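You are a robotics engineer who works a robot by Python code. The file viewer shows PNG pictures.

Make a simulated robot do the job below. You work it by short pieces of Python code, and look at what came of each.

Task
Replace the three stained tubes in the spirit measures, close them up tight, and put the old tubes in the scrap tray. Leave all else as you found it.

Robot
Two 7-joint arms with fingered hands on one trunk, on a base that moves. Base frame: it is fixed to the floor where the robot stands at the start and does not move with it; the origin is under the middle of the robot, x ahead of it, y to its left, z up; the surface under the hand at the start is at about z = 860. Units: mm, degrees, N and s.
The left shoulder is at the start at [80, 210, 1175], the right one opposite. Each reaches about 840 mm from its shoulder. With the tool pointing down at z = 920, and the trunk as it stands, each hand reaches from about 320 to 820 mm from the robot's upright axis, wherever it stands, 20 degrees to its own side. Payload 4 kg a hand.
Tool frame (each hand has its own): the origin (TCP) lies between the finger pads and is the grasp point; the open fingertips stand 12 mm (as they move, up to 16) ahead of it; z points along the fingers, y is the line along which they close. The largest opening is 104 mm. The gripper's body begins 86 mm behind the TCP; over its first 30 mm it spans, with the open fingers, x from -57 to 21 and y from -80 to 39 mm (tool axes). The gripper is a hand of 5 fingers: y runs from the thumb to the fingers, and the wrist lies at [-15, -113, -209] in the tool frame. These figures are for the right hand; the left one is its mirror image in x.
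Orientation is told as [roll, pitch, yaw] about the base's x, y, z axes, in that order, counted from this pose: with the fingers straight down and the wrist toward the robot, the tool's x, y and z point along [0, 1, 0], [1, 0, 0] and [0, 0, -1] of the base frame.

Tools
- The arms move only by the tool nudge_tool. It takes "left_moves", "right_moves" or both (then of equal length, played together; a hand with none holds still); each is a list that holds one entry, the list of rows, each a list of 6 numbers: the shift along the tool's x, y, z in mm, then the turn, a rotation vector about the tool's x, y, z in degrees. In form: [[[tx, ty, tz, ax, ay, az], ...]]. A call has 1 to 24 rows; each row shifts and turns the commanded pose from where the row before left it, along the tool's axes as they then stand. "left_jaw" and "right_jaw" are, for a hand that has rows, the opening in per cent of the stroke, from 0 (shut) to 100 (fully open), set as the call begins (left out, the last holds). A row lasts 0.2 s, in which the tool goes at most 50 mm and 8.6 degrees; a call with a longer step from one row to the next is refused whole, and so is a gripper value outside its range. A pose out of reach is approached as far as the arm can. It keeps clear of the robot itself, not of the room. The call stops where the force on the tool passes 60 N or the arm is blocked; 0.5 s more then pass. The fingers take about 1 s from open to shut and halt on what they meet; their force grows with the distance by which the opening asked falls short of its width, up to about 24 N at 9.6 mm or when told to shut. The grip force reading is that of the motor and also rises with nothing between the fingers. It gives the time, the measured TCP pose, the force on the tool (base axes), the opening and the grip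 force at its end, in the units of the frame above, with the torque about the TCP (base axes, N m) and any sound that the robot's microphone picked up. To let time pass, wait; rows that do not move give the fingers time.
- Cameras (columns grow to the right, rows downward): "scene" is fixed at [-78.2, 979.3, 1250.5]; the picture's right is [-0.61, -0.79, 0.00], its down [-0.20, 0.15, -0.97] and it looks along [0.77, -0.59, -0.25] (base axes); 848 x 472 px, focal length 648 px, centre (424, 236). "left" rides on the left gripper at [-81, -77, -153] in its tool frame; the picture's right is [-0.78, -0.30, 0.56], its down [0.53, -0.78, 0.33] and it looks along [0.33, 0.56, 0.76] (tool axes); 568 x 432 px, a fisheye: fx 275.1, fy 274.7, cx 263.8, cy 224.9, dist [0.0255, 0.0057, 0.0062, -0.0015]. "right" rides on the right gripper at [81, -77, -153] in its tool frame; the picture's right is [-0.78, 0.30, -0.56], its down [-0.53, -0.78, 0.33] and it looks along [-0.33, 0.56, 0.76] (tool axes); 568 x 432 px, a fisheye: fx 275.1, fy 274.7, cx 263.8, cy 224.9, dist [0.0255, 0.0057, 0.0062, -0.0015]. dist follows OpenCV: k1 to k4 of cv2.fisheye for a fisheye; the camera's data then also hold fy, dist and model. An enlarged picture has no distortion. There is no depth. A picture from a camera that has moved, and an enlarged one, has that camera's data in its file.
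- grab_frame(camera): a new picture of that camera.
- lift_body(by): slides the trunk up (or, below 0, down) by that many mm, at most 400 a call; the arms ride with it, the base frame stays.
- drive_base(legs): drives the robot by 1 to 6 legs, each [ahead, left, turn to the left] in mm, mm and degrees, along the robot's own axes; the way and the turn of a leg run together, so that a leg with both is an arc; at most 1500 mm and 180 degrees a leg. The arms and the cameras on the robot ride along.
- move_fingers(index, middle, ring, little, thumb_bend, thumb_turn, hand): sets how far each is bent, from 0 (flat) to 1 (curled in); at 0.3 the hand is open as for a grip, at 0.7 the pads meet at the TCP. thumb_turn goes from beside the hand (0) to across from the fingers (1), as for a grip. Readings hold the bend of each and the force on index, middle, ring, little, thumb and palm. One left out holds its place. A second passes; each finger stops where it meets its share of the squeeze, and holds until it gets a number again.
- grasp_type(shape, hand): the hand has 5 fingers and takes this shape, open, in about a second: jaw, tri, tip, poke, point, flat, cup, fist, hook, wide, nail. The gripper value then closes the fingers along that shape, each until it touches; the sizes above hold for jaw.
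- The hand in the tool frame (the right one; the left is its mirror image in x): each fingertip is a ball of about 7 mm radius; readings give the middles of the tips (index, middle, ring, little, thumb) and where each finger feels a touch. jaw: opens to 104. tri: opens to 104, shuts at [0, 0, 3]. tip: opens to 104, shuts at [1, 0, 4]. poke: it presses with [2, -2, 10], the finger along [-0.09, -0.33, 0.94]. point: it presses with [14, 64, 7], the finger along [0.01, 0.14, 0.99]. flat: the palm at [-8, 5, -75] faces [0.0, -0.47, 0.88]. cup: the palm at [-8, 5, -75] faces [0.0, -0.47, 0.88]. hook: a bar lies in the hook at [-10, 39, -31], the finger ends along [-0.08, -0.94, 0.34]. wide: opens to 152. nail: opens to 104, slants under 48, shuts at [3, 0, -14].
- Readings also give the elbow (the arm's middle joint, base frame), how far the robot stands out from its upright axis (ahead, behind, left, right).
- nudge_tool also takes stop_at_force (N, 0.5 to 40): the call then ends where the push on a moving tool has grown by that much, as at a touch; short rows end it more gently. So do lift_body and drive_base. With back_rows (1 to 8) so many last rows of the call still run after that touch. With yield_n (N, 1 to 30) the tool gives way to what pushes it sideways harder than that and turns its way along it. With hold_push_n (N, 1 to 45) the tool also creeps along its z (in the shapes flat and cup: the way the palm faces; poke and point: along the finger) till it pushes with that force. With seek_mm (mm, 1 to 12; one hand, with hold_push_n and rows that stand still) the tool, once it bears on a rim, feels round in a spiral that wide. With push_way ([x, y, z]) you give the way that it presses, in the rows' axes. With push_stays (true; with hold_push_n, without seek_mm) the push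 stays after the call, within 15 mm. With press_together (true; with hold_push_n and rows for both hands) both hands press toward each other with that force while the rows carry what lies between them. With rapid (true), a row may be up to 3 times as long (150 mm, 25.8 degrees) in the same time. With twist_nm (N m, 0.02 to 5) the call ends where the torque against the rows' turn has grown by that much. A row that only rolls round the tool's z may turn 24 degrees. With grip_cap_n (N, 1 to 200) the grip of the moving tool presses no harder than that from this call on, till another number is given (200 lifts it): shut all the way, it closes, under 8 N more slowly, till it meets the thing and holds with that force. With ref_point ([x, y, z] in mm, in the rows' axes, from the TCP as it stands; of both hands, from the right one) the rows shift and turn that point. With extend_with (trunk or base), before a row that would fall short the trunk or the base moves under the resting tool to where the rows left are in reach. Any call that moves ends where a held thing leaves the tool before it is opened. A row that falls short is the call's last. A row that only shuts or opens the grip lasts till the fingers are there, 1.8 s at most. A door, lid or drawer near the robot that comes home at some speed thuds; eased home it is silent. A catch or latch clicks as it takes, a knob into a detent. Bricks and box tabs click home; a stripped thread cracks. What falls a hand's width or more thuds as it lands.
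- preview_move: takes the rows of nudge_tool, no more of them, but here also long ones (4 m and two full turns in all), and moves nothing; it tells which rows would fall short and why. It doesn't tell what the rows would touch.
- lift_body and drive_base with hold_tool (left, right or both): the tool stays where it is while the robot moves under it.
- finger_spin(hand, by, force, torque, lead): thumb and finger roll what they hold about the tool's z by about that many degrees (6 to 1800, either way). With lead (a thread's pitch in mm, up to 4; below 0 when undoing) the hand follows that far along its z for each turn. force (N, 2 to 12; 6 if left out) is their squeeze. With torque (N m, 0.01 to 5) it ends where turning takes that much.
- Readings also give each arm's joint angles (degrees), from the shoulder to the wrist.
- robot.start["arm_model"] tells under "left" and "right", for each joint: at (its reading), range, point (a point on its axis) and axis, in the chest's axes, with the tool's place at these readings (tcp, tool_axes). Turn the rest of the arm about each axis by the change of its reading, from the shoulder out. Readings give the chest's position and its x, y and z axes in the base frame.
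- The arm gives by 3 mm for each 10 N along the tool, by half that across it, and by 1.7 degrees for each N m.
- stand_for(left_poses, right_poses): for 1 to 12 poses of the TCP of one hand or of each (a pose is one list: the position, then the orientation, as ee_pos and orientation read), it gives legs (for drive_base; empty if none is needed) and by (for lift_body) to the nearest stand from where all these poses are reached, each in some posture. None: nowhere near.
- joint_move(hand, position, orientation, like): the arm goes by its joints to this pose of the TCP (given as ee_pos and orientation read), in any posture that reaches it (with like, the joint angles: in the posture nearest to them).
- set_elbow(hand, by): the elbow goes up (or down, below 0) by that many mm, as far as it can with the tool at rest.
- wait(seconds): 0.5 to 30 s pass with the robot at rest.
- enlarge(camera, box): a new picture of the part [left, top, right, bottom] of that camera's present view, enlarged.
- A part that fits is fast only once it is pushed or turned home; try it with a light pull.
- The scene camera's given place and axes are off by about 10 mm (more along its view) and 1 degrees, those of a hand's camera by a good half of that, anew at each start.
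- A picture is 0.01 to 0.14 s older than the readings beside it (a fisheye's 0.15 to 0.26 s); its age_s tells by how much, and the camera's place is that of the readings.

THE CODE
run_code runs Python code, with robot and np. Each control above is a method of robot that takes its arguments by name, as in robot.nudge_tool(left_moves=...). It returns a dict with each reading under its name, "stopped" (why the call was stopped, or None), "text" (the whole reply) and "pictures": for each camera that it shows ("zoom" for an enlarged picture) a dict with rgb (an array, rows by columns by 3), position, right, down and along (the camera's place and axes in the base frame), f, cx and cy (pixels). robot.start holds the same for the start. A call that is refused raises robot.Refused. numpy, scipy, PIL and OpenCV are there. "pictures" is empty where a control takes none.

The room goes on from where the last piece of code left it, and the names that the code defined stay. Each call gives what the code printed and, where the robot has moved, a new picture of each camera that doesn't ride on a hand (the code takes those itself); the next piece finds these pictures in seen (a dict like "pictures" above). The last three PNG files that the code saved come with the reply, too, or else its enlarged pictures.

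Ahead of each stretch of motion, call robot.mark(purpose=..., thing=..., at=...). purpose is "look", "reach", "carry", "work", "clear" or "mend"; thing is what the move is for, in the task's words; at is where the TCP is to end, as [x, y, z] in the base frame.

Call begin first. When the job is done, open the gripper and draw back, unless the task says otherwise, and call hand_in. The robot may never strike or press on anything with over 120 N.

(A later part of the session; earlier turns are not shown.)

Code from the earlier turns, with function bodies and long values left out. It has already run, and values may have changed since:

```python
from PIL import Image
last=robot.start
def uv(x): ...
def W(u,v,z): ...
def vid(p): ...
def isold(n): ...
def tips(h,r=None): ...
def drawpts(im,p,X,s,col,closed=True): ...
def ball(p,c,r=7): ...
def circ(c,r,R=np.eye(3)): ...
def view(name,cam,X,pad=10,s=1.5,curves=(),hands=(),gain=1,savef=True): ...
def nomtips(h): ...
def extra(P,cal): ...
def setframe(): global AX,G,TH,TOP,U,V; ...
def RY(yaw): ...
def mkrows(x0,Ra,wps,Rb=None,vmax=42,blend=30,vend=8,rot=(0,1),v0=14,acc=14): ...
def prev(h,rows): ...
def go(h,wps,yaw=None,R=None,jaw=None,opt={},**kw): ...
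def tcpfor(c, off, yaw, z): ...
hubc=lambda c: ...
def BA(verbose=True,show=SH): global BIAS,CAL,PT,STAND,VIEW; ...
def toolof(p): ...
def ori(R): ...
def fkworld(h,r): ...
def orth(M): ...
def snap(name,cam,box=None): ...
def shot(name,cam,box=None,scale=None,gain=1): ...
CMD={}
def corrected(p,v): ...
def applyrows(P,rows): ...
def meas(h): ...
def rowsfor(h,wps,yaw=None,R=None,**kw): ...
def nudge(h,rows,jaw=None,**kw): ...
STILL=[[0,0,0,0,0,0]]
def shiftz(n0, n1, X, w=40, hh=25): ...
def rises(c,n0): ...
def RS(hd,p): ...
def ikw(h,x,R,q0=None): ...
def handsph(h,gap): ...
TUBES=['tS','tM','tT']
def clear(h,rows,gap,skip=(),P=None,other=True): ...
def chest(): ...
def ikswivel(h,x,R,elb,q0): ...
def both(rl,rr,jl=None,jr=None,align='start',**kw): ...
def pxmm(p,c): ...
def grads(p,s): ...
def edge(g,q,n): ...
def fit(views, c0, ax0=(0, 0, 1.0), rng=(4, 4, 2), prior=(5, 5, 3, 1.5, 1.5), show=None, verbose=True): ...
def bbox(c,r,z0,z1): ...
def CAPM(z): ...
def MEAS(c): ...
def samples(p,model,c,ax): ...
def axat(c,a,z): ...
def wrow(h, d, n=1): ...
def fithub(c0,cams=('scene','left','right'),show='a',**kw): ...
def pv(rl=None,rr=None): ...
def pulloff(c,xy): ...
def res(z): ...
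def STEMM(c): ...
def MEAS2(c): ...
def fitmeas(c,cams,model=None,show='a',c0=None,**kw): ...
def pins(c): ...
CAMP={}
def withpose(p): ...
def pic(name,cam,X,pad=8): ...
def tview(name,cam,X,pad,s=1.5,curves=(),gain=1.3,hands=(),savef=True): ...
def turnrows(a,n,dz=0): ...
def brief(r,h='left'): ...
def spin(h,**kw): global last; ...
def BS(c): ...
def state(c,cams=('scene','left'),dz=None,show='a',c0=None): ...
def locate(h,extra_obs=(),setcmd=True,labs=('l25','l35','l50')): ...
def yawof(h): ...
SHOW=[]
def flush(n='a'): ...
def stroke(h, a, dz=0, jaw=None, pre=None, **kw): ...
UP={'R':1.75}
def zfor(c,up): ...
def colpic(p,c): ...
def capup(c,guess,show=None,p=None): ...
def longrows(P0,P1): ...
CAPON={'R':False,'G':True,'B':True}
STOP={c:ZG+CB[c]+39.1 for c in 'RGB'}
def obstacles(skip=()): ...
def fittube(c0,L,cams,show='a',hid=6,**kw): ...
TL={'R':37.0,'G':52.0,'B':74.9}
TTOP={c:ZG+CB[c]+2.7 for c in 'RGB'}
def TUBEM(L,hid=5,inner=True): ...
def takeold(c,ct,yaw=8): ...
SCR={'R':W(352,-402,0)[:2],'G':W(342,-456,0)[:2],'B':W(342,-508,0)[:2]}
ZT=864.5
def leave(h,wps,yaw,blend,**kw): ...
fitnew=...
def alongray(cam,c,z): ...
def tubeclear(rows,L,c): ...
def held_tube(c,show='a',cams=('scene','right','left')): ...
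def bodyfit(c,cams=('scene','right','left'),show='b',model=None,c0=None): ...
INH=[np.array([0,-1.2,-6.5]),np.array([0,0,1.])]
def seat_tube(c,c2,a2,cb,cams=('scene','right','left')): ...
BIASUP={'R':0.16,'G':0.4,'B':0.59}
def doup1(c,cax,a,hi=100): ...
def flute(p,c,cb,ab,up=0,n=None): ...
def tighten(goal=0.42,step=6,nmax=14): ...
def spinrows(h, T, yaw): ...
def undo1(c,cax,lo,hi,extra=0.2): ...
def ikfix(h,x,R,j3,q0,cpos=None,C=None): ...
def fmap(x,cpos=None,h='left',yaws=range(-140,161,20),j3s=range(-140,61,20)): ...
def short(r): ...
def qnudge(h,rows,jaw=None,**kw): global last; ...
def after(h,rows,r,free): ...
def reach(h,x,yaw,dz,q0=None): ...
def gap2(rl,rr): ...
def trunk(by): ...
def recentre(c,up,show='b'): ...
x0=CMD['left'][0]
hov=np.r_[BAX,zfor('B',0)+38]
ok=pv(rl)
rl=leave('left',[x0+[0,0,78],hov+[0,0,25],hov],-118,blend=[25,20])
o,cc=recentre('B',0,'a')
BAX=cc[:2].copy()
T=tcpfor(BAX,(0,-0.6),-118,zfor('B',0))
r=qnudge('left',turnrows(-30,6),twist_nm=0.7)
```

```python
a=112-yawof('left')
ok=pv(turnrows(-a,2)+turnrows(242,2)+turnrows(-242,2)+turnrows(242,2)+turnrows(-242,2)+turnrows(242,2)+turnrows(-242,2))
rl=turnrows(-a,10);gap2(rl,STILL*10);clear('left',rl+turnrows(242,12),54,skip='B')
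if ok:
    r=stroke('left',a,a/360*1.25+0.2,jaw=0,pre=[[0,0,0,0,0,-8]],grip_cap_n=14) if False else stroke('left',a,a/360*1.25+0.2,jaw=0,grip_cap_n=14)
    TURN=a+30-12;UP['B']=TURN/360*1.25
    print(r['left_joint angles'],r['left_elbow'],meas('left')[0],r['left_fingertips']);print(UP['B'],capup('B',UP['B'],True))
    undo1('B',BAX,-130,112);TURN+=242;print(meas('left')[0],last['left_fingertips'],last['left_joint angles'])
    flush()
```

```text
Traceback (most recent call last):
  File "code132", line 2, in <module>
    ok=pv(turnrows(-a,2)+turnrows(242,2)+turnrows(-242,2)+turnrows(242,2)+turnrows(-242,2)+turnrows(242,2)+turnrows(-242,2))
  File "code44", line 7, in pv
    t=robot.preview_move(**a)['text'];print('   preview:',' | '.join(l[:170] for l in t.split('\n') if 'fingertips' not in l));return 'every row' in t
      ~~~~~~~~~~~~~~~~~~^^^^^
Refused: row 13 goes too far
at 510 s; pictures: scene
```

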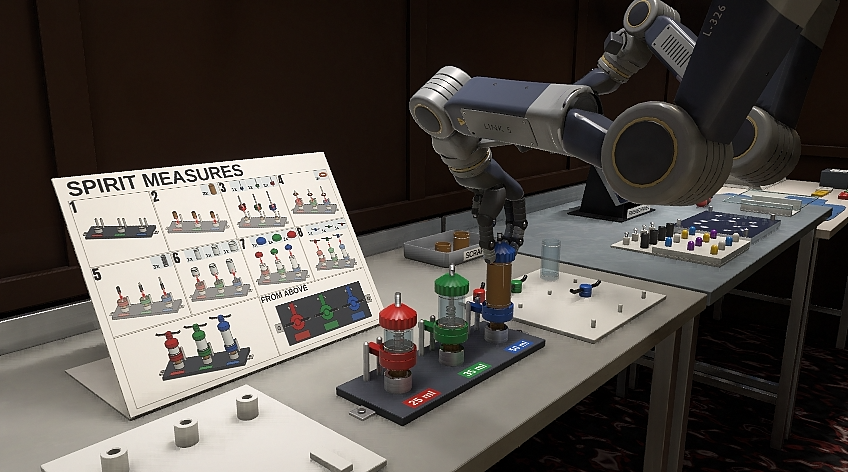

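```python
a=112-yawof('left')
ok=pv(turnrows(-a,2)+turnrows(242,2)+turnrows(-242,2)+turnrows(242,2)+turnrows(-242,2))
rl=turnrows(-a,10);gap2(rl,STILL*10);clear('left',rl+turnrows(242,12),54,skip='B')
if ok:
    r=stroke('left',a,a/360*1.25+0.2,jaw=0,grip_cap_n=14)
    TURN=a+30-12;UP['B']=TURN/360*1.25
    print(r['left_joint angles'],r['left_elbow'],meas('left')[0],r['left_fingertips']);print(UP['B'],capup('B',UP['B'],True))
    undo1('B',BAX,-130,112);TURN+=242;print(meas('left')[0],last['left_fingertips'],last['left_joint angles'])
    flush()
```

```text
preview: every row is in reach
hands gap [233, 209, 176, 144, 120, 109, 80, 54, 46, 61]
clear {}
   yaw 123.3 Mz -0.03 F [0.8, -0.2, 1.8] gap 36.4 ff [6.3, 7.6, 0.0, 0.1, 14.0, 0.0]  []
[-50.5, 47.0, 20.8, 38.9, -42.8, -109.7, 130.9] [322.9, 294.1, 1224.9] [ 572.1  347.2 1006.7] [[-8.9, 24.0, 4.2], [9.2, 25.3, 3.6], [25.5, -6.3, -64.4], [37.3, -4.1, -70.8], [0.6, -28.2, 2.5]]
   cap up 1.49 body lift -0.02
0.7569467847779078 (np.float64(1.4867188133661529), np.float64(-0.017107279679180465))
   yaw -118.9 Mz 0.0 F [-0.1, 0.2, 0.2] gap 53.6 ff [0.0, 0.2, 0.1, 0.0, 0.1, 0.1]  []
   yaw 123.5 Mz -0.05 F [-0.1, 0.2, -0.3] gap 35.9 ff [7.7, 5.3, 0.0, 0.0, 13.5, 0.0]  []
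   cap up 1.85 body lift 0.23
   expected 1.6 seen 1.45 t 519.6 elbow [-252.6 -109.9] 1228.3
[ 572.2  348.3 1008.4] [[-10.4, 25.3, 3.9], [9.5, 23.7, 3.5], [24.6, -4.4, -64.9], [37.1, -6.2, -69.9], [0.2, -26.5, 2.7]] [-50.7, 46.8, 21.2, 39.8, -43.0, -109.9, 130.5]
at 520 s; pictures: scene, a.png
```

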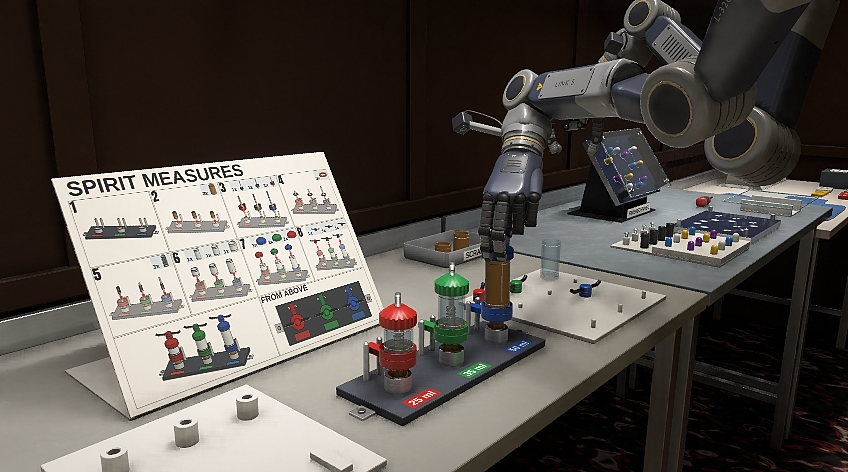

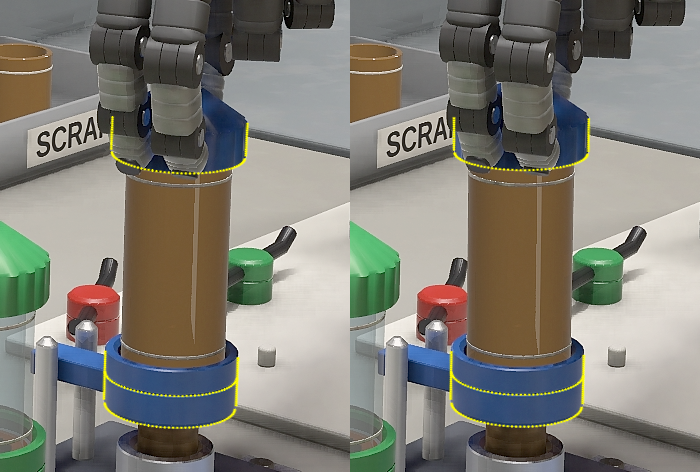

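```python
for k in range(3):
    undo1('B',BAX,-130 if k<2 else -115,112);TURN+=242 if k<2 else 227;UP['B']=min(UP['B'],3.75);print(meas('left')[0],last['left_fingertips'],last['left_joint angles'])
    assert not last['stopped']
print(TURN)
robot.mark(purpose='carry',thing='blue cap, off the stem',at=(CMD['left'][0]+[0,0,42]).tolist())
r=qnudge('left',[[0,0,-1,0,0,-2],[0,0,-1.7,0,0,0],[0,0,-1.8,0,0,0]]+STILL*2)
print(capup('B',7.,True));flush()
```

```text
yaw -118.9 Mz 0.02 F [-0.3, 0.1, 0.2] gap 53.8 ff [0.1, 0.0, 0.0, 0.1, 0.0, 0.1]  []
   yaw 123.5 Mz 0.0 F [0.1, -0.9, 0.4] gap 36.0 ff [5.6, 7.5, 0.1, 0.1, 13.1, 0.0]  []
   cap up 3.06 body lift 0.17
   expected 2.44 seen 2.66 t 526.8 elbow [-254.5 -113.4] 1229.5
[ 572.5  347.1 1009.2] [[-9.3, 23.3, 4.0], [7.3, 24.3, 3.5], [25.7, -4.8, -65.5], [36.8, -4.5, -70.2], [-0.2, -27.4, 2.6]] [-50.6, 47.3, 20.9, 38.8, -43.1, -110.0, 130.9]
   yaw -119.0 Mz 0.0 F [-0.3, 1.1, 1.1] gap 53.6 ff [0.1, 0.2, 0.0, 0.0, 0.0, 0.0]  []
   yaw 123.4 Mz -0.01 F [0.1, -0.7, -0.9] gap 35.7 ff [7.7, 4.9, 0.0, 0.0, 12.9, 0.1]  []
   cap up 3.61 body lift 0.29
   expected 3.28 seen 3.21 t 533.9 elbow [-255.7 -111.3] 1225.6
[ 573.1  347.6 1010.2] [[-9.4, 25.3, 3.8], [8.5, 24.7, 4.0], [24.6, -3.8, -65.0], [37.4, -5.8, -70.1], [-0.2, -27.8, 2.6]] [-50.7, 46.9, 20.8, 39.6, -42.9, -110.0, 130.7]
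   yaw -103.7 Mz -0.03 F [0.4, 0.1, -0.1] gap 53.9 ff [0.0, 0.0, 0.1, 0.0, 0.0, 0.1]  []
   yaw 123.8 Mz 0.0 F [0.4, 0.4, -0.8] gap 37.0 ff [7.3, 6.4, 0.0, 0.0, 13.5, 0.0]  []
   cap up 3.95 body lift 0.08
   expected 4.07 seen 3.55 t 540.7 elbow [-252.1 -110. ] 1230.5
[ 571.2  348.1 1012.4] [[-10.3, 24.4, 3.8], [9.3, 25.1, 3.9], [24.8, -3.6, -65.6], [36.5, -5.4, -71.0], [-0.2, -28.2, 3.1]] [-50.4, 47.2, 20.8, 39.4, -42.6, -110.4, 130.6]
1171.0006740160375
   yaw 125.2 Mz -0.01 F [-0.4, -0.2, -0.5] gap 37.0 ff [7.3, 6.3, 0.0, 0.0, 13.5, 0.1]  []
   cap up 8.24 body lift 0.12
(np.float64(8.241945324540254), np.float64(0.11963981655844691))
at 542 s; pictures: scene, a.png
```

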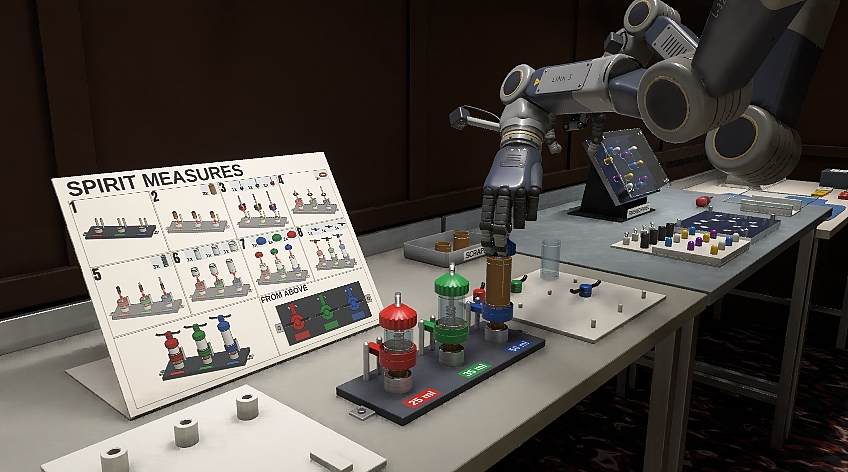

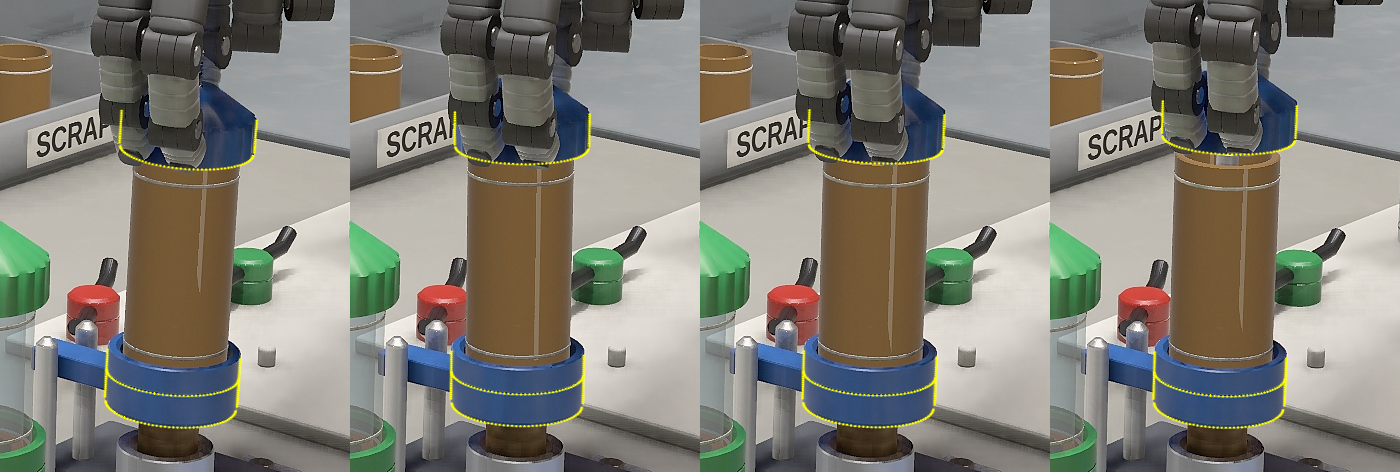

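```python
CAPON['B']=False
x0=CMD['left'][0]
rl=rowsfor('left',[x0+[0,0,58],W(-5,40,1165),W(-20,330,1230)],-20,blend=[20,80],v0=9,acc=10,vmax=48,vend=12,rot=(0.04,1))
hov=np.r_[BAX,STOP['B']+42]
rr=rowsfor('right',[W(5,-170,1130),hov],8,blend=60,vmax=40)
print(len(rl),len(rr))
n=max(len(rl),22);rr2=STILL*(n-2-len(rr))+rr+STILL*2;rl2=rl+STILL*(n-len(rl))
clear('left',rl,45,skip='B',other=False);clear('right',rr,56,other=False);gap2(rl2,rr2);ok=pv(rl2,rr2)
P=CMD['left']
for rw in rl[:6]:P=applyrows(P,[rw]);print(P[0]-x0)
```

```text
22 11
clear {}
clear {'Bstem': 41}
hands gap [59, 55, 46, 41, 58, 83, 113, 147, 184, 207, 205, 197, 191, 187, 186, 190, 202, 223, 245, 265, 282, 293]
   preview: every row is in reach
[-0.  -0.   5.5]
[-0. -0. 17.]
[-0.  -0.  34.7]
[-1.2  5.2 57.4]
[-6.2 27.1 75.5]
[-11.8  51.2  91.1]
at 542 s; pictures: scene
```

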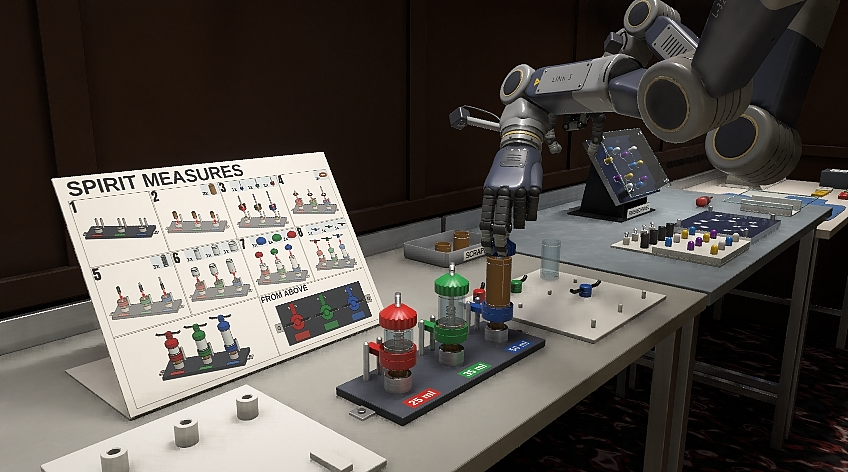

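```python
rl=rowsfor('left',[x0+[0,0,70],W(-5,40,1170),W(-20,330,1230)],-20,blend=[20,80],v0=9,acc=10,vmax=48,vend=12,rot=(0.06,1))
n=max(len(rl),22);rr2=STILL*(n-2-len(rr))+rr+STILL*2;rl2=rl+STILL*(n-len(rl));gap2(rl2,rr2)
assert pv(rl2,rr2)
robot.mark(purpose='reach',thing='old tube of the blue 50 ml measure (left hand holds the cap aside)',at=[*BAX,TTOP['B']-4.5])
r=both(rl2,rr2,jr=56)
locate('right')
ct,at=fittube(np.r_[BAX,TTOP['B']],TL['B'],('scene','right'),rng=(4,4,1),prior=(5,5,1,1.5,1.5))
print(ct,at)
```

```text
hands gap [59, 55, 49, 40, 52, 76, 107, 140, 178, 204, 203, 194, 188, 185, 184, 188, 200, 222, 244, 265, 282, 293]
   preview: every row is in reach
t 547.4 stopped: None
left [ 469.7  769.4 1232.3] uv [-16.2 328.1] ori [-0.1, -0.2, -8.4] F [0.0, -0.3, 0.6] M [0.02, 0.01, -0.02] gap 37.8 ff [5.6, 4.5, 0.0, 0.0, 10.2, 0.1] q [14.8, 60.9, 38.5, 69.9, 2.9, -113.1, -73.0]
right [ 573.2  346.3 1075.2] uv [   0.1 -107.2] ori [0.0, 0.0, 19.5] F [0.4, 0.0, 0.4] M [0.0, -0.01, -0.01] gap 57.5 ff [0.1, 0.0, 0.0, 0.0, 0.1, 0.1] q [-80.9, 20.0, 54.2, 99.8, -34.7, -78.0, 27.7]
  > left joints allow a turn about the tool's z of: [10.0, -190.0]
  > right joints allow a turn about the tool's z of: [150.0, -120.0]
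   cmd [ 465.6  770.5 1230. ] meas-cmd [1.8 0.4 1.8]
   cmd [ 571.3  347.1 1077. ] meas-cmd [ 1.8 -0.5 -1.4]
locate right ['l25', 'l35', 'l50'] rms 0.02 corr [-0.38, 0.42, 0.41, -0.05, 0.01, 0.05] sd [0.49, 0.37, 0.3] true [ 572.5  348.4 1075.4] uv [  -0.2 -105. ] ori [-0.   0.1 19.6] minus cmd [ 1.2  1.3 -1.6]
fit [572.2 347.9 998.4] uv [-0.54, -105.39] lean(u,v) deg [-0.01, 0.29] inl [0.92, 0.97]
[572.2 347.9 998.4] [-0.  0.  1.]
at 547 s; pictures: scene, a.png
```

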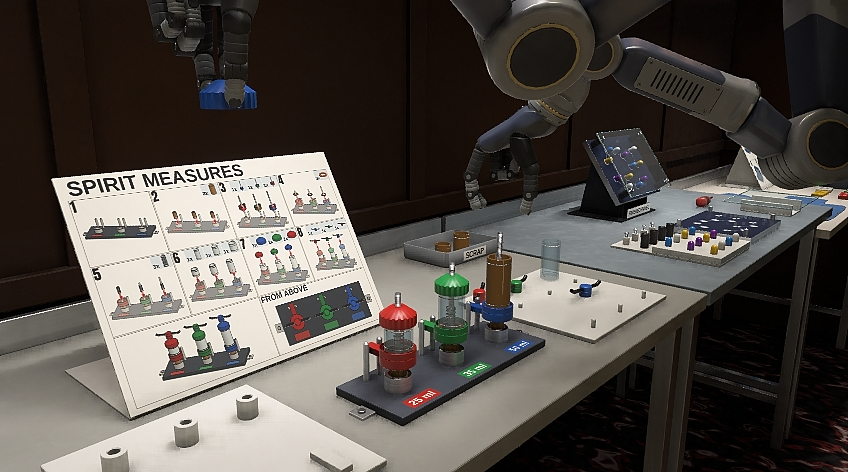

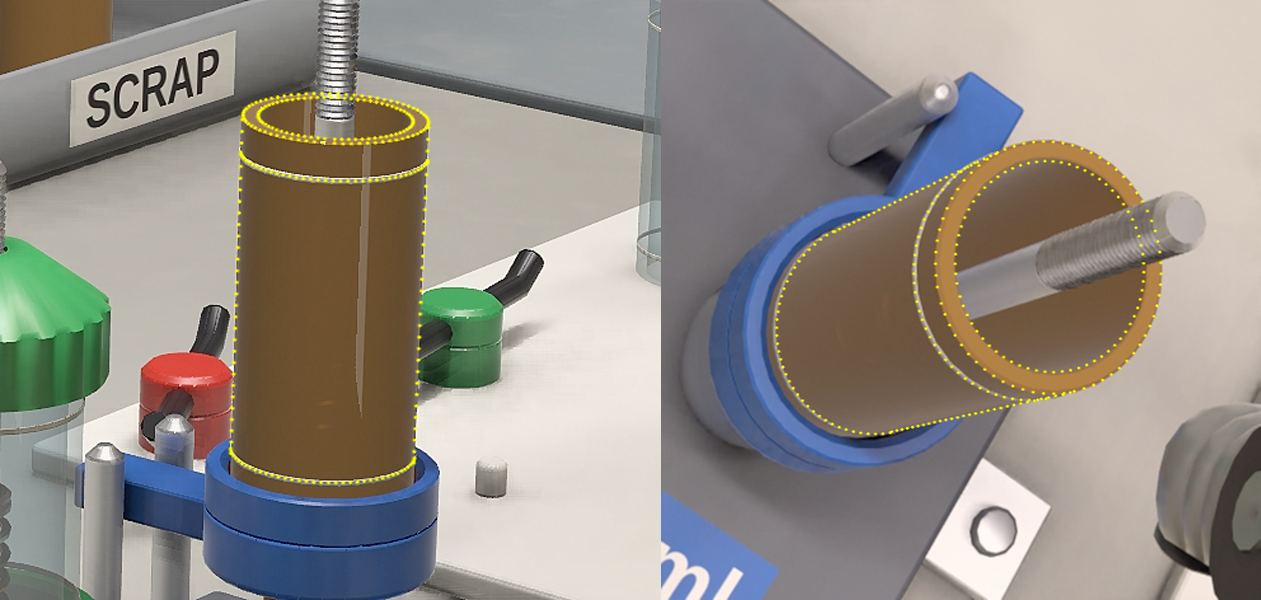

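```python
T=np.r_[ct[:2],ct[2]-4.5]
r=go('right',[T+[0,0,40],T],8,blend=15,v0=8,acc=7,vmax=22,vend=6)
S=np.r_[SCR['B'],ZT+75-4.5]
robot.mark(purpose='carry',thing='old tube of the blue 50 ml measure, to the scrap tray',at=S.tolist())
r=nudge('right',STILL*2,jaw=0,grip_cap_n=12);print(r['right_fingertips'])
assert 25<r['right_finger_gap']<31 and min(r['right_finger forces'][i] for i in(0,1,4))>2
x0=CMD['right'][0];up=STOP['B']-(ct[2]-TL['B'])+10
r1=rowsfor('right',[x0+[0,0,up]],v0=5,acc=6,vmax=24,vend=22)
P=applyrows(CMD['right'],r1)
r2=mkrows(P[0],P[1],[P[0]+[0,0,14],W(120,-270,1100),S+[0,0,125]],RY(0),blend=[14,90],v0=20,vmax=46,vend=10)
rr=r1+r2;print(len(r1),len(r2));clear('right',rr,36,skip='B');tubeclear(rr,76.5,'B');ok=pv(None,rr)
if ok and len(rr)<=24:
    r=nudge('right',rr)
    shot('r1','right',None,1.5);shot('g1','scene',[400,190,540,370],1)
```

```text
t 549.3 stopped: None
right [573.5 346.4 995.8] uv [   0.5 -107.1] ori [0.0, 0.0, 19.5] F [0.4, -0.1, -0.4] M [-0.03, 0.0, 0.01] gap 57.5 ff [0.1, 0.0, 0.0, 0.1, 0.0, 0.1] q [-84.1, 13.1, 56.4, 89.3, -32.6, -66.1, 37.6]
  > right joints allow a turn about the tool's z of: [140.0, -200.0]
   cmd [572.2 347.9 993.9] meas-cmd [ 1.1 -0.8  2.2]
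t 551.4 stopped: None
right [572.4 346.9 995.2] uv [  -0.5 -106.4] ori [0.0, 0.0, 19.5] F [0.5, 1.2, -0.5] M [-0.02, 0.01, 0.01] gap 27.2 ff [5.4, 5.8, 0.1, 0.0, 10.8, 0.1] q [-84.0, 13.1, 56.4, 89.2, -32.6, -66.0, 37.6]
  > right joints allow a turn about the tool's z of: [140.0, -200.0]
   cmd [572.2 347.9 993.9] meas-cmd [-0.  -0.3  1.6]
[[9.0, 19.7, 4.0], [-8.0, 20.4, 3.9], [-24.9, -7.2, -62.5], [-36.1, -7.6, -67.4], [0.0, -23.6, 2.3]]
7 15
clear {}
tube clear {'Bpin': 22}
   preview: every row is in reach
t 557.0 stopped: None
right [ 988.1   19.7 1059.1] uv [ 340.9 -510.5] ori [0.1, -0.2, 11.5] F [0.7, 0.5, -1.3] M [0.01, 0.02, 0.0] gap 27.2 ff [5.1, 6.6, 0.1, 0.0, 11.4, 0.0] q [19.4, 63.8, 49.7, 25.3, -24.6, -47.9, -32.1]
  > right joints allow a turn about the tool's z of: [50.0, -20.0]
   cmd [ 988.6   22.4 1060. ] meas-cmd [-0.8 -2.  -0.6]
at 557 s; pictures: scene, r1.png, g1.png
```

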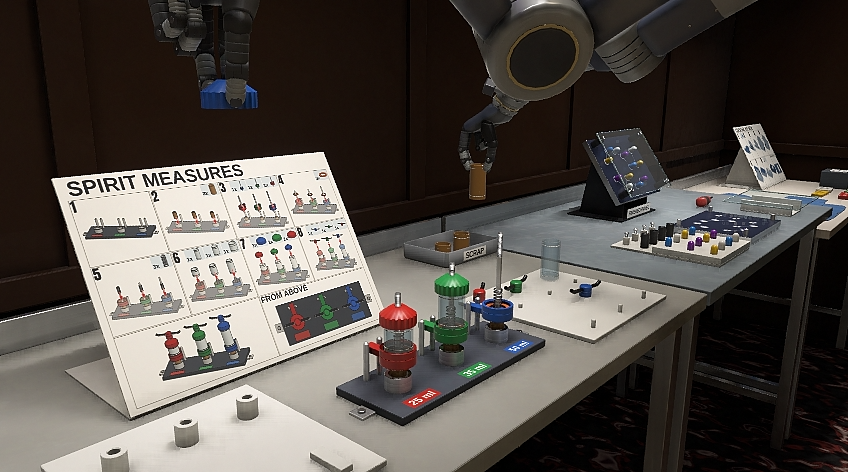

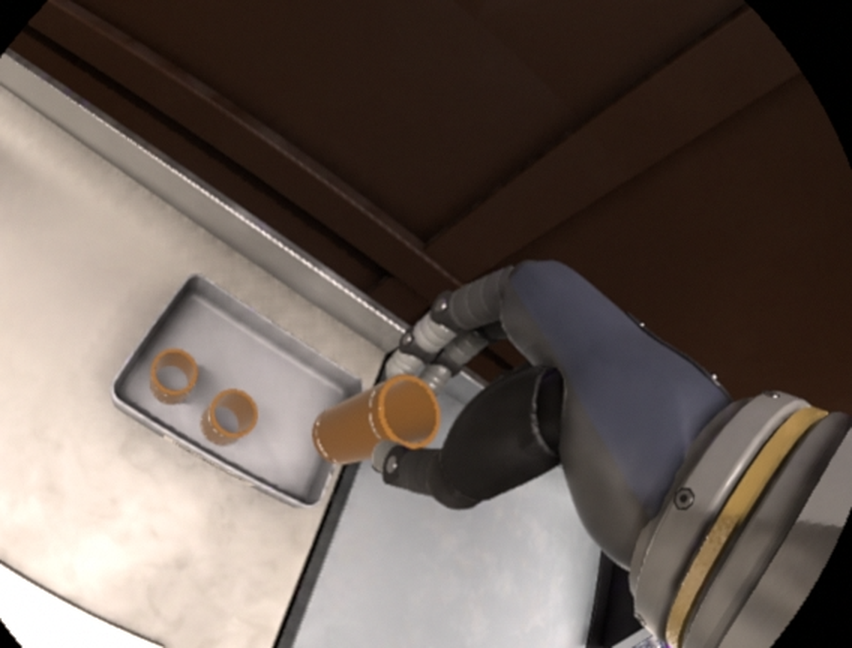

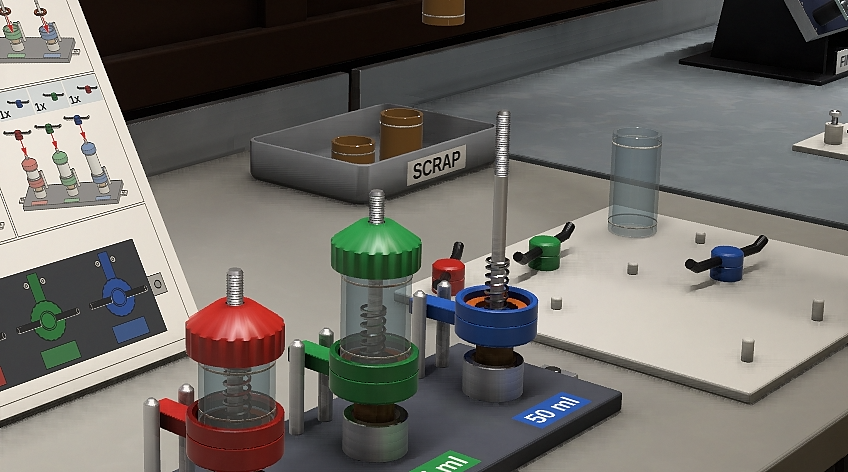

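```python
r=trunk(-113)
z=CMD['right'][0][2];print(z)
r=nudge('right',wrow('right',[1.5,1.5,-2])+wrow('right',[0,0,-(z-S[2]+3)],5),stop_at_force=2.5)
shot('r1','right',None,1.5);shot('g1','scene',[395,200,515,285],1,gain=1.3)
```

```text
t 559.0 stopped: None
left [ 469.5  769.  1120.8] uv [-16.5 327.7] ori [-0.1, -0.2, -8.4] F [0.6, -0.1, -0.4] M [-0.02, 0.01, -0.01] gap 37.8 ff [5.6, 4.4, 0.1, 0.1, 10.2, 0.0] q [14.8, 61.0, 38.7, 70.0, 2.8, -113.2, -73.2]
right [990.2  19.4 949.3] uv [ 342.9 -511.2] ori [0.0, -0.3, 11.6] F [0.3, -0.9, -0.1] M [-0.01, 0.02, -0.01] gap 27.4 ff [5.4, 6.2, 0.0, 0.0, 11.2, 0.0] q [19.0, 64.2, 52.3, 25.4, -26.6, -47.8, -32.8]
[165.4, 160.4, 1333.7]
949.6472370394688
t 560.6 stopped: stopped in row 5 (right hand): the force on the tool changed by as much as was asked; the commanded pose now lies on the row's line, as far along as the tool got
right [989.9  22.  937.3] uv [ 343.1 -508.6] ori [0.0, -0.2, 11.5] F [0.1, 0.9, 0.7] M [0.01, -0.01, 0.0] gap 27.4 ff [5.3, 6.2, 0.0, 0.1, 11.1, 0.1] q [20.4, 64.4, 51.6, 21.7, -27.0, -45.2, -31.8]
  > right joints allow a turn about the tool's z of: [50.0, -10.0]
  > stopped in row 5 (right hand): the force on the tool changed by as much as was asked; the commanded pose now lies on the row's line, as far along as the tool got
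   cmd [989.6  22.7 937.6] meas-cmd [0. 0. 0.]
at 561 s; pictures: scene, r1.png, g1.png
```

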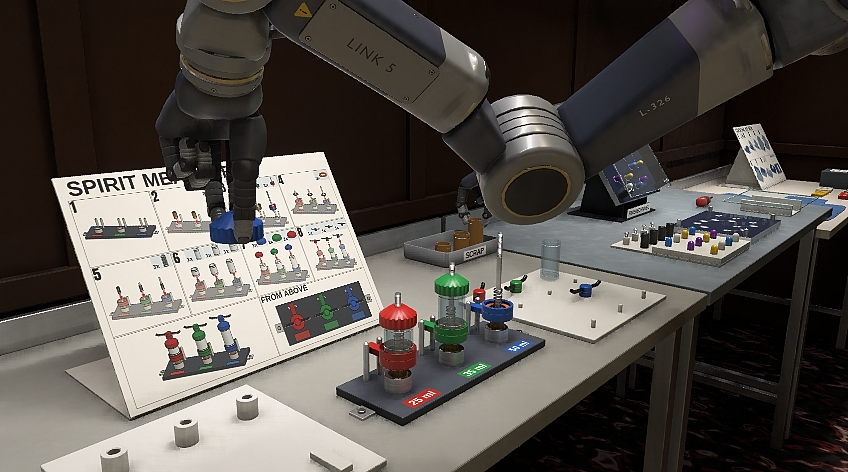

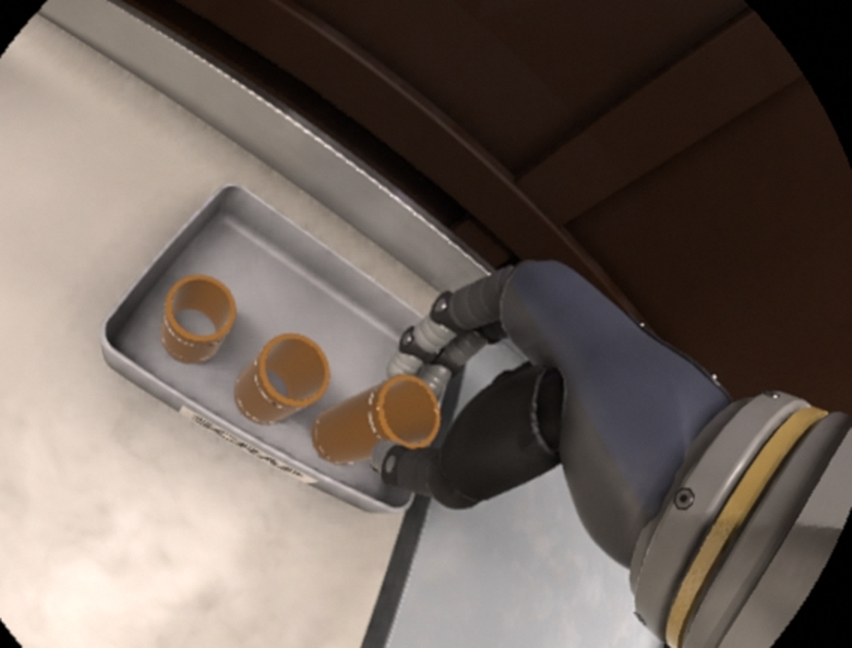

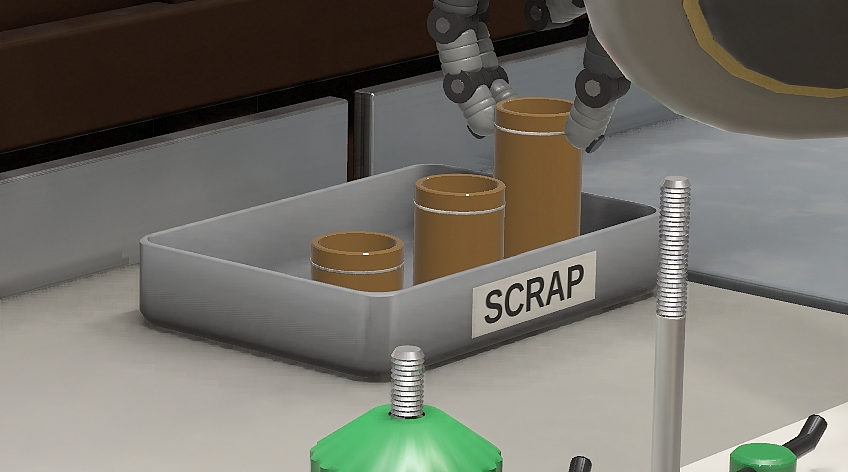

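```python
robot.mark(purpose='clear',thing='old tube of the blue 50 ml measure',at=(CMD['right'][0]+[0,0,116]).tolist())
r=nudge('right',STILL+wrow('right',[0,0,3]),jaw=42)
r=trunk(113)
hov=PT['tT']+[0,0,42]
rr=rowsfor('right',[W(125,-440,1030),hov],8,blend=40,v0=16,vmax=46)
print(len(rr));clear('right',rr,56);ok=pv(None,rr)
if ok:
    robot.mark(purpose='reach',thing='new tall tube',at=(PT['tT']-[0,0,6.5]).tolist())
    r=nudge('right',rr+STILL*2,jaw=56)
    locate('right')
    cn,an=fitnew(PT['tT'],TL['B'],('scene','right'),rng=(4,4,1),prior=(5,5,1,.5,.5))
    print(cn,PT['tT'])
```

```text
t 562.3 stopped: None
right [989.9  20.7 939.1] uv [ 342.9 -509.9] ori [0.0, -0.2, 11.5] F [-0.9, 0.2, 0.3] M [0.01, 0.04, -0.01] gap 42.9 ff [0.0, 0.0, 0.0, 0.1, 0.0, 0.0] q [19.8, 64.2, 51.7, 23.0, -26.7, -45.9, -32.1]
  > right joints allow a turn about the tool's z of: [50.0, -10.0]
   cmd [989.6  22.7 940.6] meas-cmd [ 0.  -1.3 -1.2]
t 564.1 stopped: None
left [ 470.3  768.9 1231.7] uv [-15.7 327.5] ori [-0.1, -0.1, -8.4] F [-0.3, 0.8, 0.4] M [0.02, 0.0, -0.01] gap 37.8 ff [5.6, 4.5, 0.1, 0.1, 10.0, 0.1] q [14.8, 60.7, 38.6, 70.1, 3.0, -113.0, -73.1]
right [ 990.5   20.4 1052.5] uv [ 343.4 -510.3] ori [0.0, -0.2, 11.5] F [0.1, 0.4, 0.2] M [0.0, 0.0, -0.01] gap 42.9 ff [0.1, 0.0, 0.1, 0.0, 0.1, 0.0] q [20.0, 64.2, 51.9, 22.7, -26.9, -45.7, -32.1]
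[165.5, 161.1, 1447.2]
9
clear {'tT': 31}
   preview: every row is in reach
t 567.0 stopped: None
right [740.   48.9 986.1] uv [ 103.8 -432. ] ori [-0.1, 0.1, 19.4] F [0.4, 0.0, 0.0] M [0.01, 0.01, 0.02] gap 56.2 ff [0.0, 0.0, 0.1, 0.0, 0.1, 0.0] q [-30.4, 14.9, 71.7, 89.7, 8.0, -64.3, -38.8]
  > right joints allow a turn about the tool's z of: [190.0, -150.0]
   cmd [740.7  48.  986.7] meas-cmd [-1.   1.6 -0.3]
locate right no labels [740.3  49.4 987.2]
fit [743.6  45.1 943.6] uv [106.5, -436.48] lean(u,v) deg [0.12, -0.1] inl [0.75, 0.92]
[743.6  45.1 943.6] [740.7  48.  944.7]
at 567 s; pictures: scene, a.png
```

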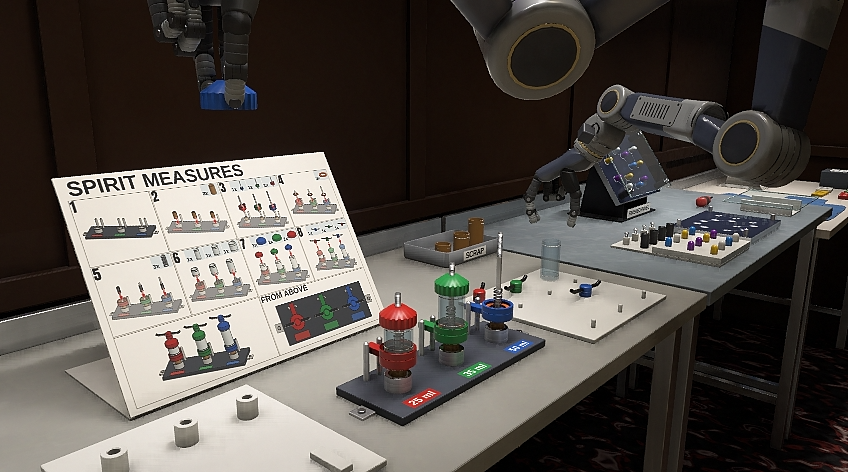

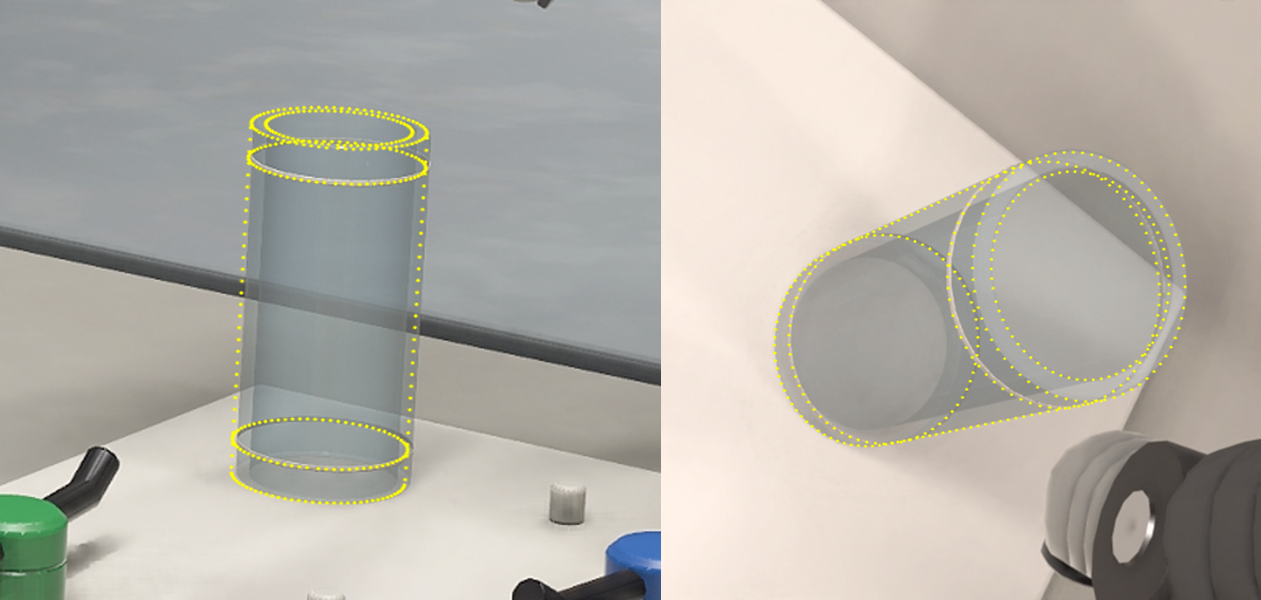

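```python
CMD['right']=CAMP['right']['tool']
T=tcpfor(cn[:2],(0,-0.8),8,cn[2]-6.5)
r=go('right',[T+[0,0,25],T],8,blend=12,v0=8,acc=7,vmax=22,vend=6)
robot.mark(purpose='carry',thing='new tall tube, into the blue 50 ml measure',at=[*BAX,TTOP['B']-6.5])
r=nudge('right',STILL*2,jaw=0,grip_cap_n=12);print(r['right_fingertips'])
assert 25<r['right_finger_gap']<31 and min(r['right_finger forces'][i] for i in(0,1,4))>2
TUBES.remove('tT')
x0=CMD['right'][0];zc=STOP['B']+10+TL['B']-6.5
rr=rowsfor('right',[x0+[0,0,60],W(25,-200,zc+16),np.r_[ct[:2],zc+12]-V3*14 if 'V3' in globals() else W(0,-120,zc+12),np.r_[ct[:2],zc]],8,blend=[35,50,10],v0=8,acc=10,vmax=44,vend=6)
print(len(rr));clear('right',rr,36,skip='B');tubeclear(rr,75,'B');ok=pv(None,rr)
P=CMD['right']
for rw in rr:P=applyrows(P,[rw]);print(np.round(uv(P[0])),round(P[0][2]-68.4))
```

```text
t 568.3 stopped: None
right [745.1  44.7 936.9] uv [ 107.9 -437.2] ori [0.2, -0.1, 20.0] F [-0.4, 0.1, 0.4] M [0.0, -0.03, -0.01] gap 56.2 ff [0.1, 0.1, 0.0, 0.0, 0.0, 0.0] q [-27.0, 14.3, 70.9, 79.8, 11.7, -55.8, -44.2]
  > right joints allow a turn about the tool's z of: [170.0, -120.0]
   cmd [744.3  45.4 937.1] meas-cmd [0.5 0.  0.1]
t 570.0 stopped: None
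right [745.2  44.7 937. ] uv [ 108.  -437.2] ori [0.2, -0.1, 20.0] F [-0.3, -0.3, -0.3] M [-0.01, -0.01, -0.02] gap 27.8 ff [5.2, 5.6, 0.0, 0.0, 10.6, 0.0] q [-27.0, 14.3, 70.9, 79.8, 11.7, -55.8, -44.1]
  > right joints allow a turn about the tool's z of: [170.0, -120.0]
   cmd [744.3  45.4 937.1] meas-cmd [0.6 0.  0.2]
[[8.4, 20.0, 3.9], [-9.3, 20.2, 4.3], [-25.2, -7.5, -58.3], [-35.7, -7.3, -64.4], [-0.6, -22.4, 2.8]]
15
clear {}
tube clear {}
   preview: every row is in reach
[ 107. -436.] 876
[ 107. -436.] 893
[ 106. -432.] 919
[  98. -409.] 944
[  86. -375.] 963
[  74. -340.] 983
[  62. -306.] 1002
[  50. -271.] 1021
[  38. -237.] 1040
[  26. -201.] 1055
[  15. -167.] 1059
[   6. -140.] 1058
[   1. -121.] 1056
[  -0. -110.] 1049
[  -1. -105.] 1045
at 570 s; pictures: scene
```

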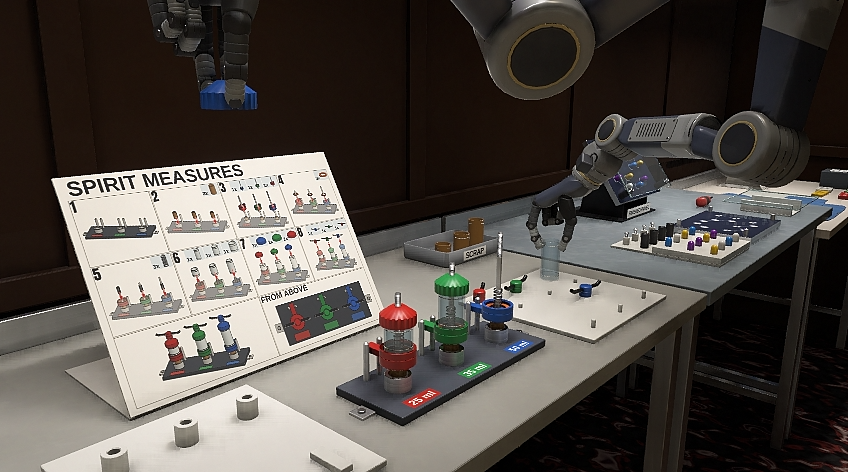

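```python
r=nudge('right',rr+STILL*2)
locate('right');INH[0]=np.array([0,-1.2,-6.5]);INH[1]=np.array([0,0,1.])
c2,a2=held_tube('B',cams=('scene','right'))
cb,ab=bodyfit('B',cams=('scene','right'))
```

```text
t 574.4 stopped: None
right [ 570.2  344.2 1115.1] uv [  -3.2 -108.6] ori [0.2, -0.1, 20.0] F [-0.3, -0.2, -0.5] M [-0.03, -0.02, 0.0] gap 26.8 ff [5.4, 5.8, 0.0, 0.1, 10.9, 0.1] q [-77.3, 23.2, 49.7, 104.5, -35.8, -84.5, 23.7]
  > right joints allow a turn about the tool's z of: [160.0, -240.0]
   cmd [ 572.2  347.9 1113.4] meas-cmd [-2.2 -3.   2. ]
locate right ['l25', 'l35', 'l50'] rms 0.02 corr [-0.77, 3.27, 0.38, 0.05, 0.01, 0.03] sd [0.58, 0.44, 0.32] true [ 570.1  346.1 1114.8] uv [  -2.9 -106.7] ori [ 0.1 -0.2 20. ] minus cmd [-2.1 -1.8  1.4]
fit [ 568.7  346.2 1122.5] uv [-4.26, -106.36] lean(u,v) deg [0.24, 0.96] inl [0.9, 0.87]
   top in tool [ 0.6 -1.2 -7.7] axis [-1.  -0.5] bottom [ 568.7  344.9 1047.6]
fit [572.2 347.4 919.2] uv [-0.64, -105.94] lean(u,v) deg [0.37, -0.13] inl [0.96, 0.95]
at 574 s; pictures: scene, a.png, b.png
```

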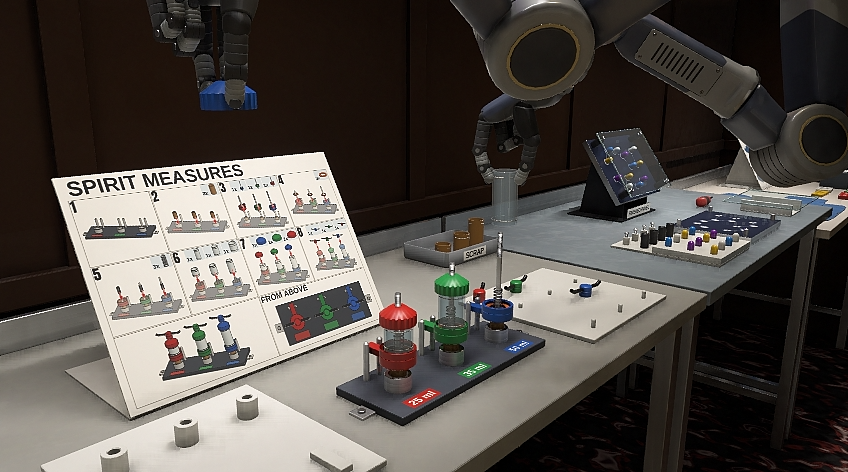

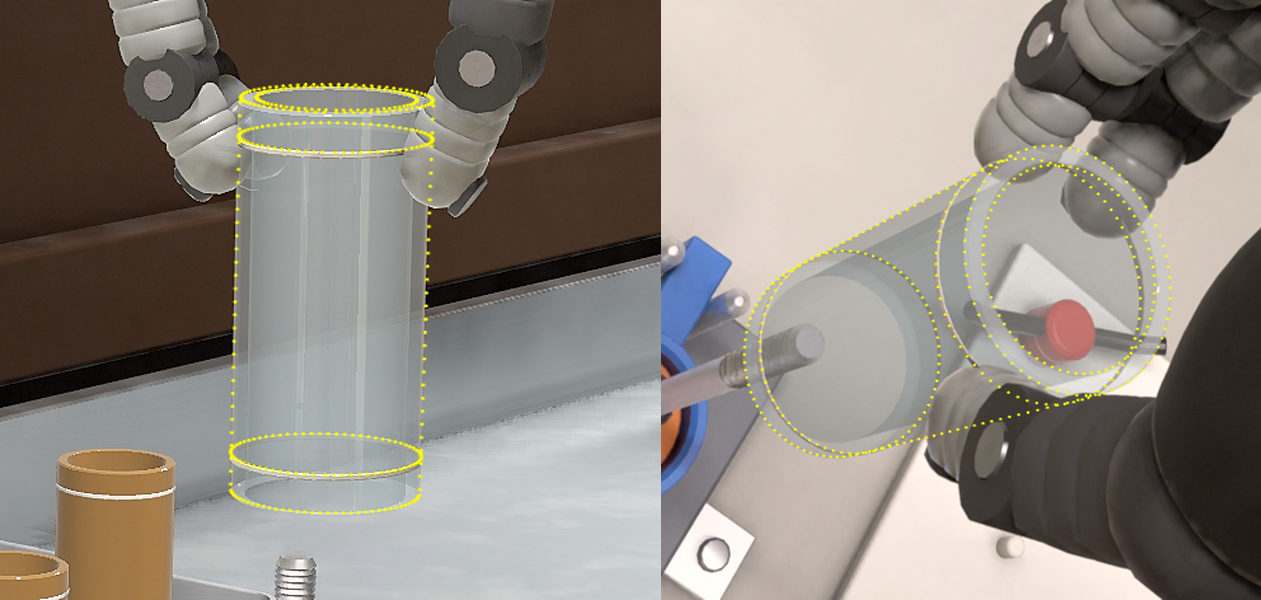

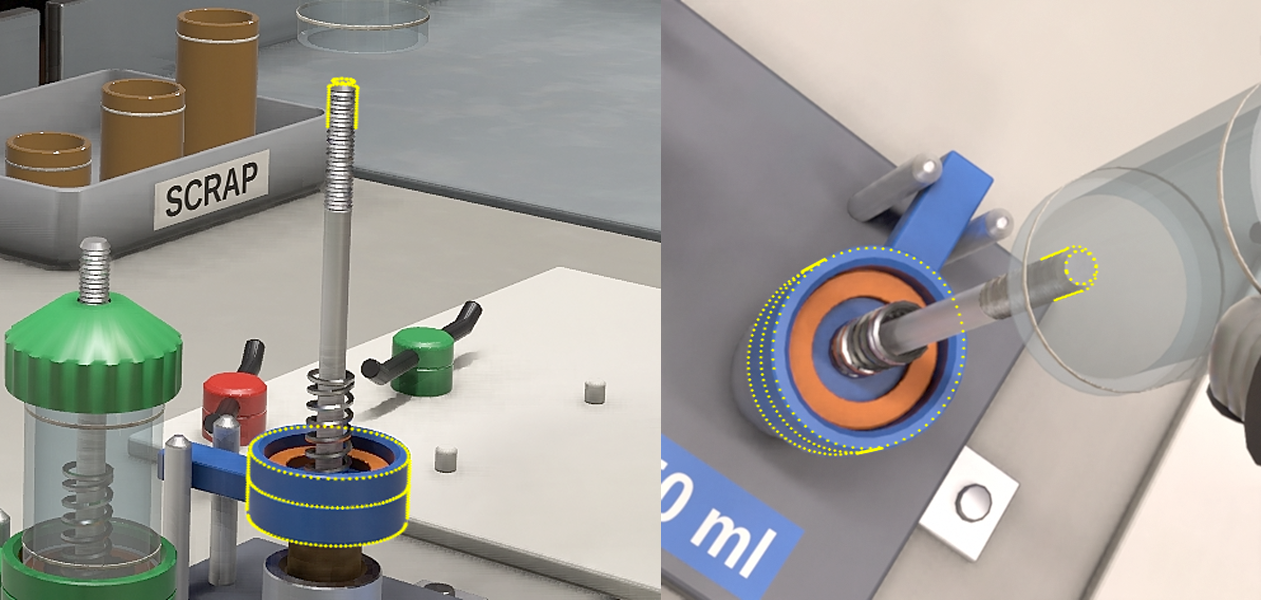

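```python
seat_tube('B',c2,a2,cb,cams=('scene','right'))
```

```text
t 576.4 stopped: None
right [573.8 348.8 999.8] uv [   1.2 -104.9] ori [0.2, -0.1, 20.0] F [0.0, -0.6, 0.3] M [-0.02, -0.03, -0.01] gap 26.7 ff [6.5, 5.9, 0.1, 0.1, 11.6, 0.0] q [-79.3, 12.1, 50.1, 89.8, -31.5, -67.2, 38.5]
  > right joints allow a turn about the tool's z of: [140.0, -210.0]
   cmd [573.6 348.6 999.2] meas-cmd [-0.1  1.7  0.9]
locate right ['l25', 'l35', 'l50'] rms 0.02 corr [-0.34, 1.19, 0.77, 0.02, 0.03, -0.0] sd [0.32, 0.22, 0.26] true [ 572.6  349.6 1000.1] uv [   0.3 -103.8] ori [ 0.1 -0.2 19.9] minus cmd [-1.   1.1  0.9]
fit [ 571.4  349.6 1007.2] uv [-0.99, -103.57] lean(u,v) deg [0.23, 0.89] inl [0.88, 0.82]
   top in tool [ 0.4 -1.2 -7.1] axis [-0.9 -0.5] bottom [571.3 348.4 932.3]
off [ 0.9 -1.1  0. ]
t 578.2 stopped: stopped in row 6 (right hand): the force on the tool changed by as much as was asked; the commanded pose now lies on the row's line, as far along as the tool got
right [575.2 347.1 991.5] uv [   2.3 -106.8] ori [0.2, -0.1, 20.0] F [-0.7, 0.1, 0.7] M [-0.03, 0.04, -0.03] gap 26.7 ff [6.9, 5.9, 0.0, 0.1, 11.9, 0.0] q [-81.3, 11.9, 52.9, 88.7, -31.6, -65.4, 38.6]
  > right joints allow a turn about the tool's z of: [140.0, -200.0]
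  > stopped in row 6 (right hand): the force on the tool changed by as much as was asked; the commanded pose now lies on the row's line, as far along as the tool got
   cmd [574.7 348.4 991.9] meas-cmd [0. 0. 0.]
locate right ['l25', 'l35', 'l50'] rms 0.02 corr [-1.42, 1.13, -0.06, 0.05, 0.03, -0.01] sd [0.3, 0.2, 0.26] true [574.2 347.4 990.8] uv [   1.4 -106.3] ori [ 0.1 -0.1 20. ] minus cmd [-0.5 -1.  -1.1]
fit [572.7 347.5 998.5] uv [-0.13, -105.94] lean(u,v) deg [0.08, 0.36] inl [0.78, 0.83]
   top in tool [ 0.6 -1.4 -7.8] axis [-0.5 -0.2] bottom [572.7 347.  923.6]
seat should be 998.6000000000001
at 578 s; pictures: scene, a.png
```

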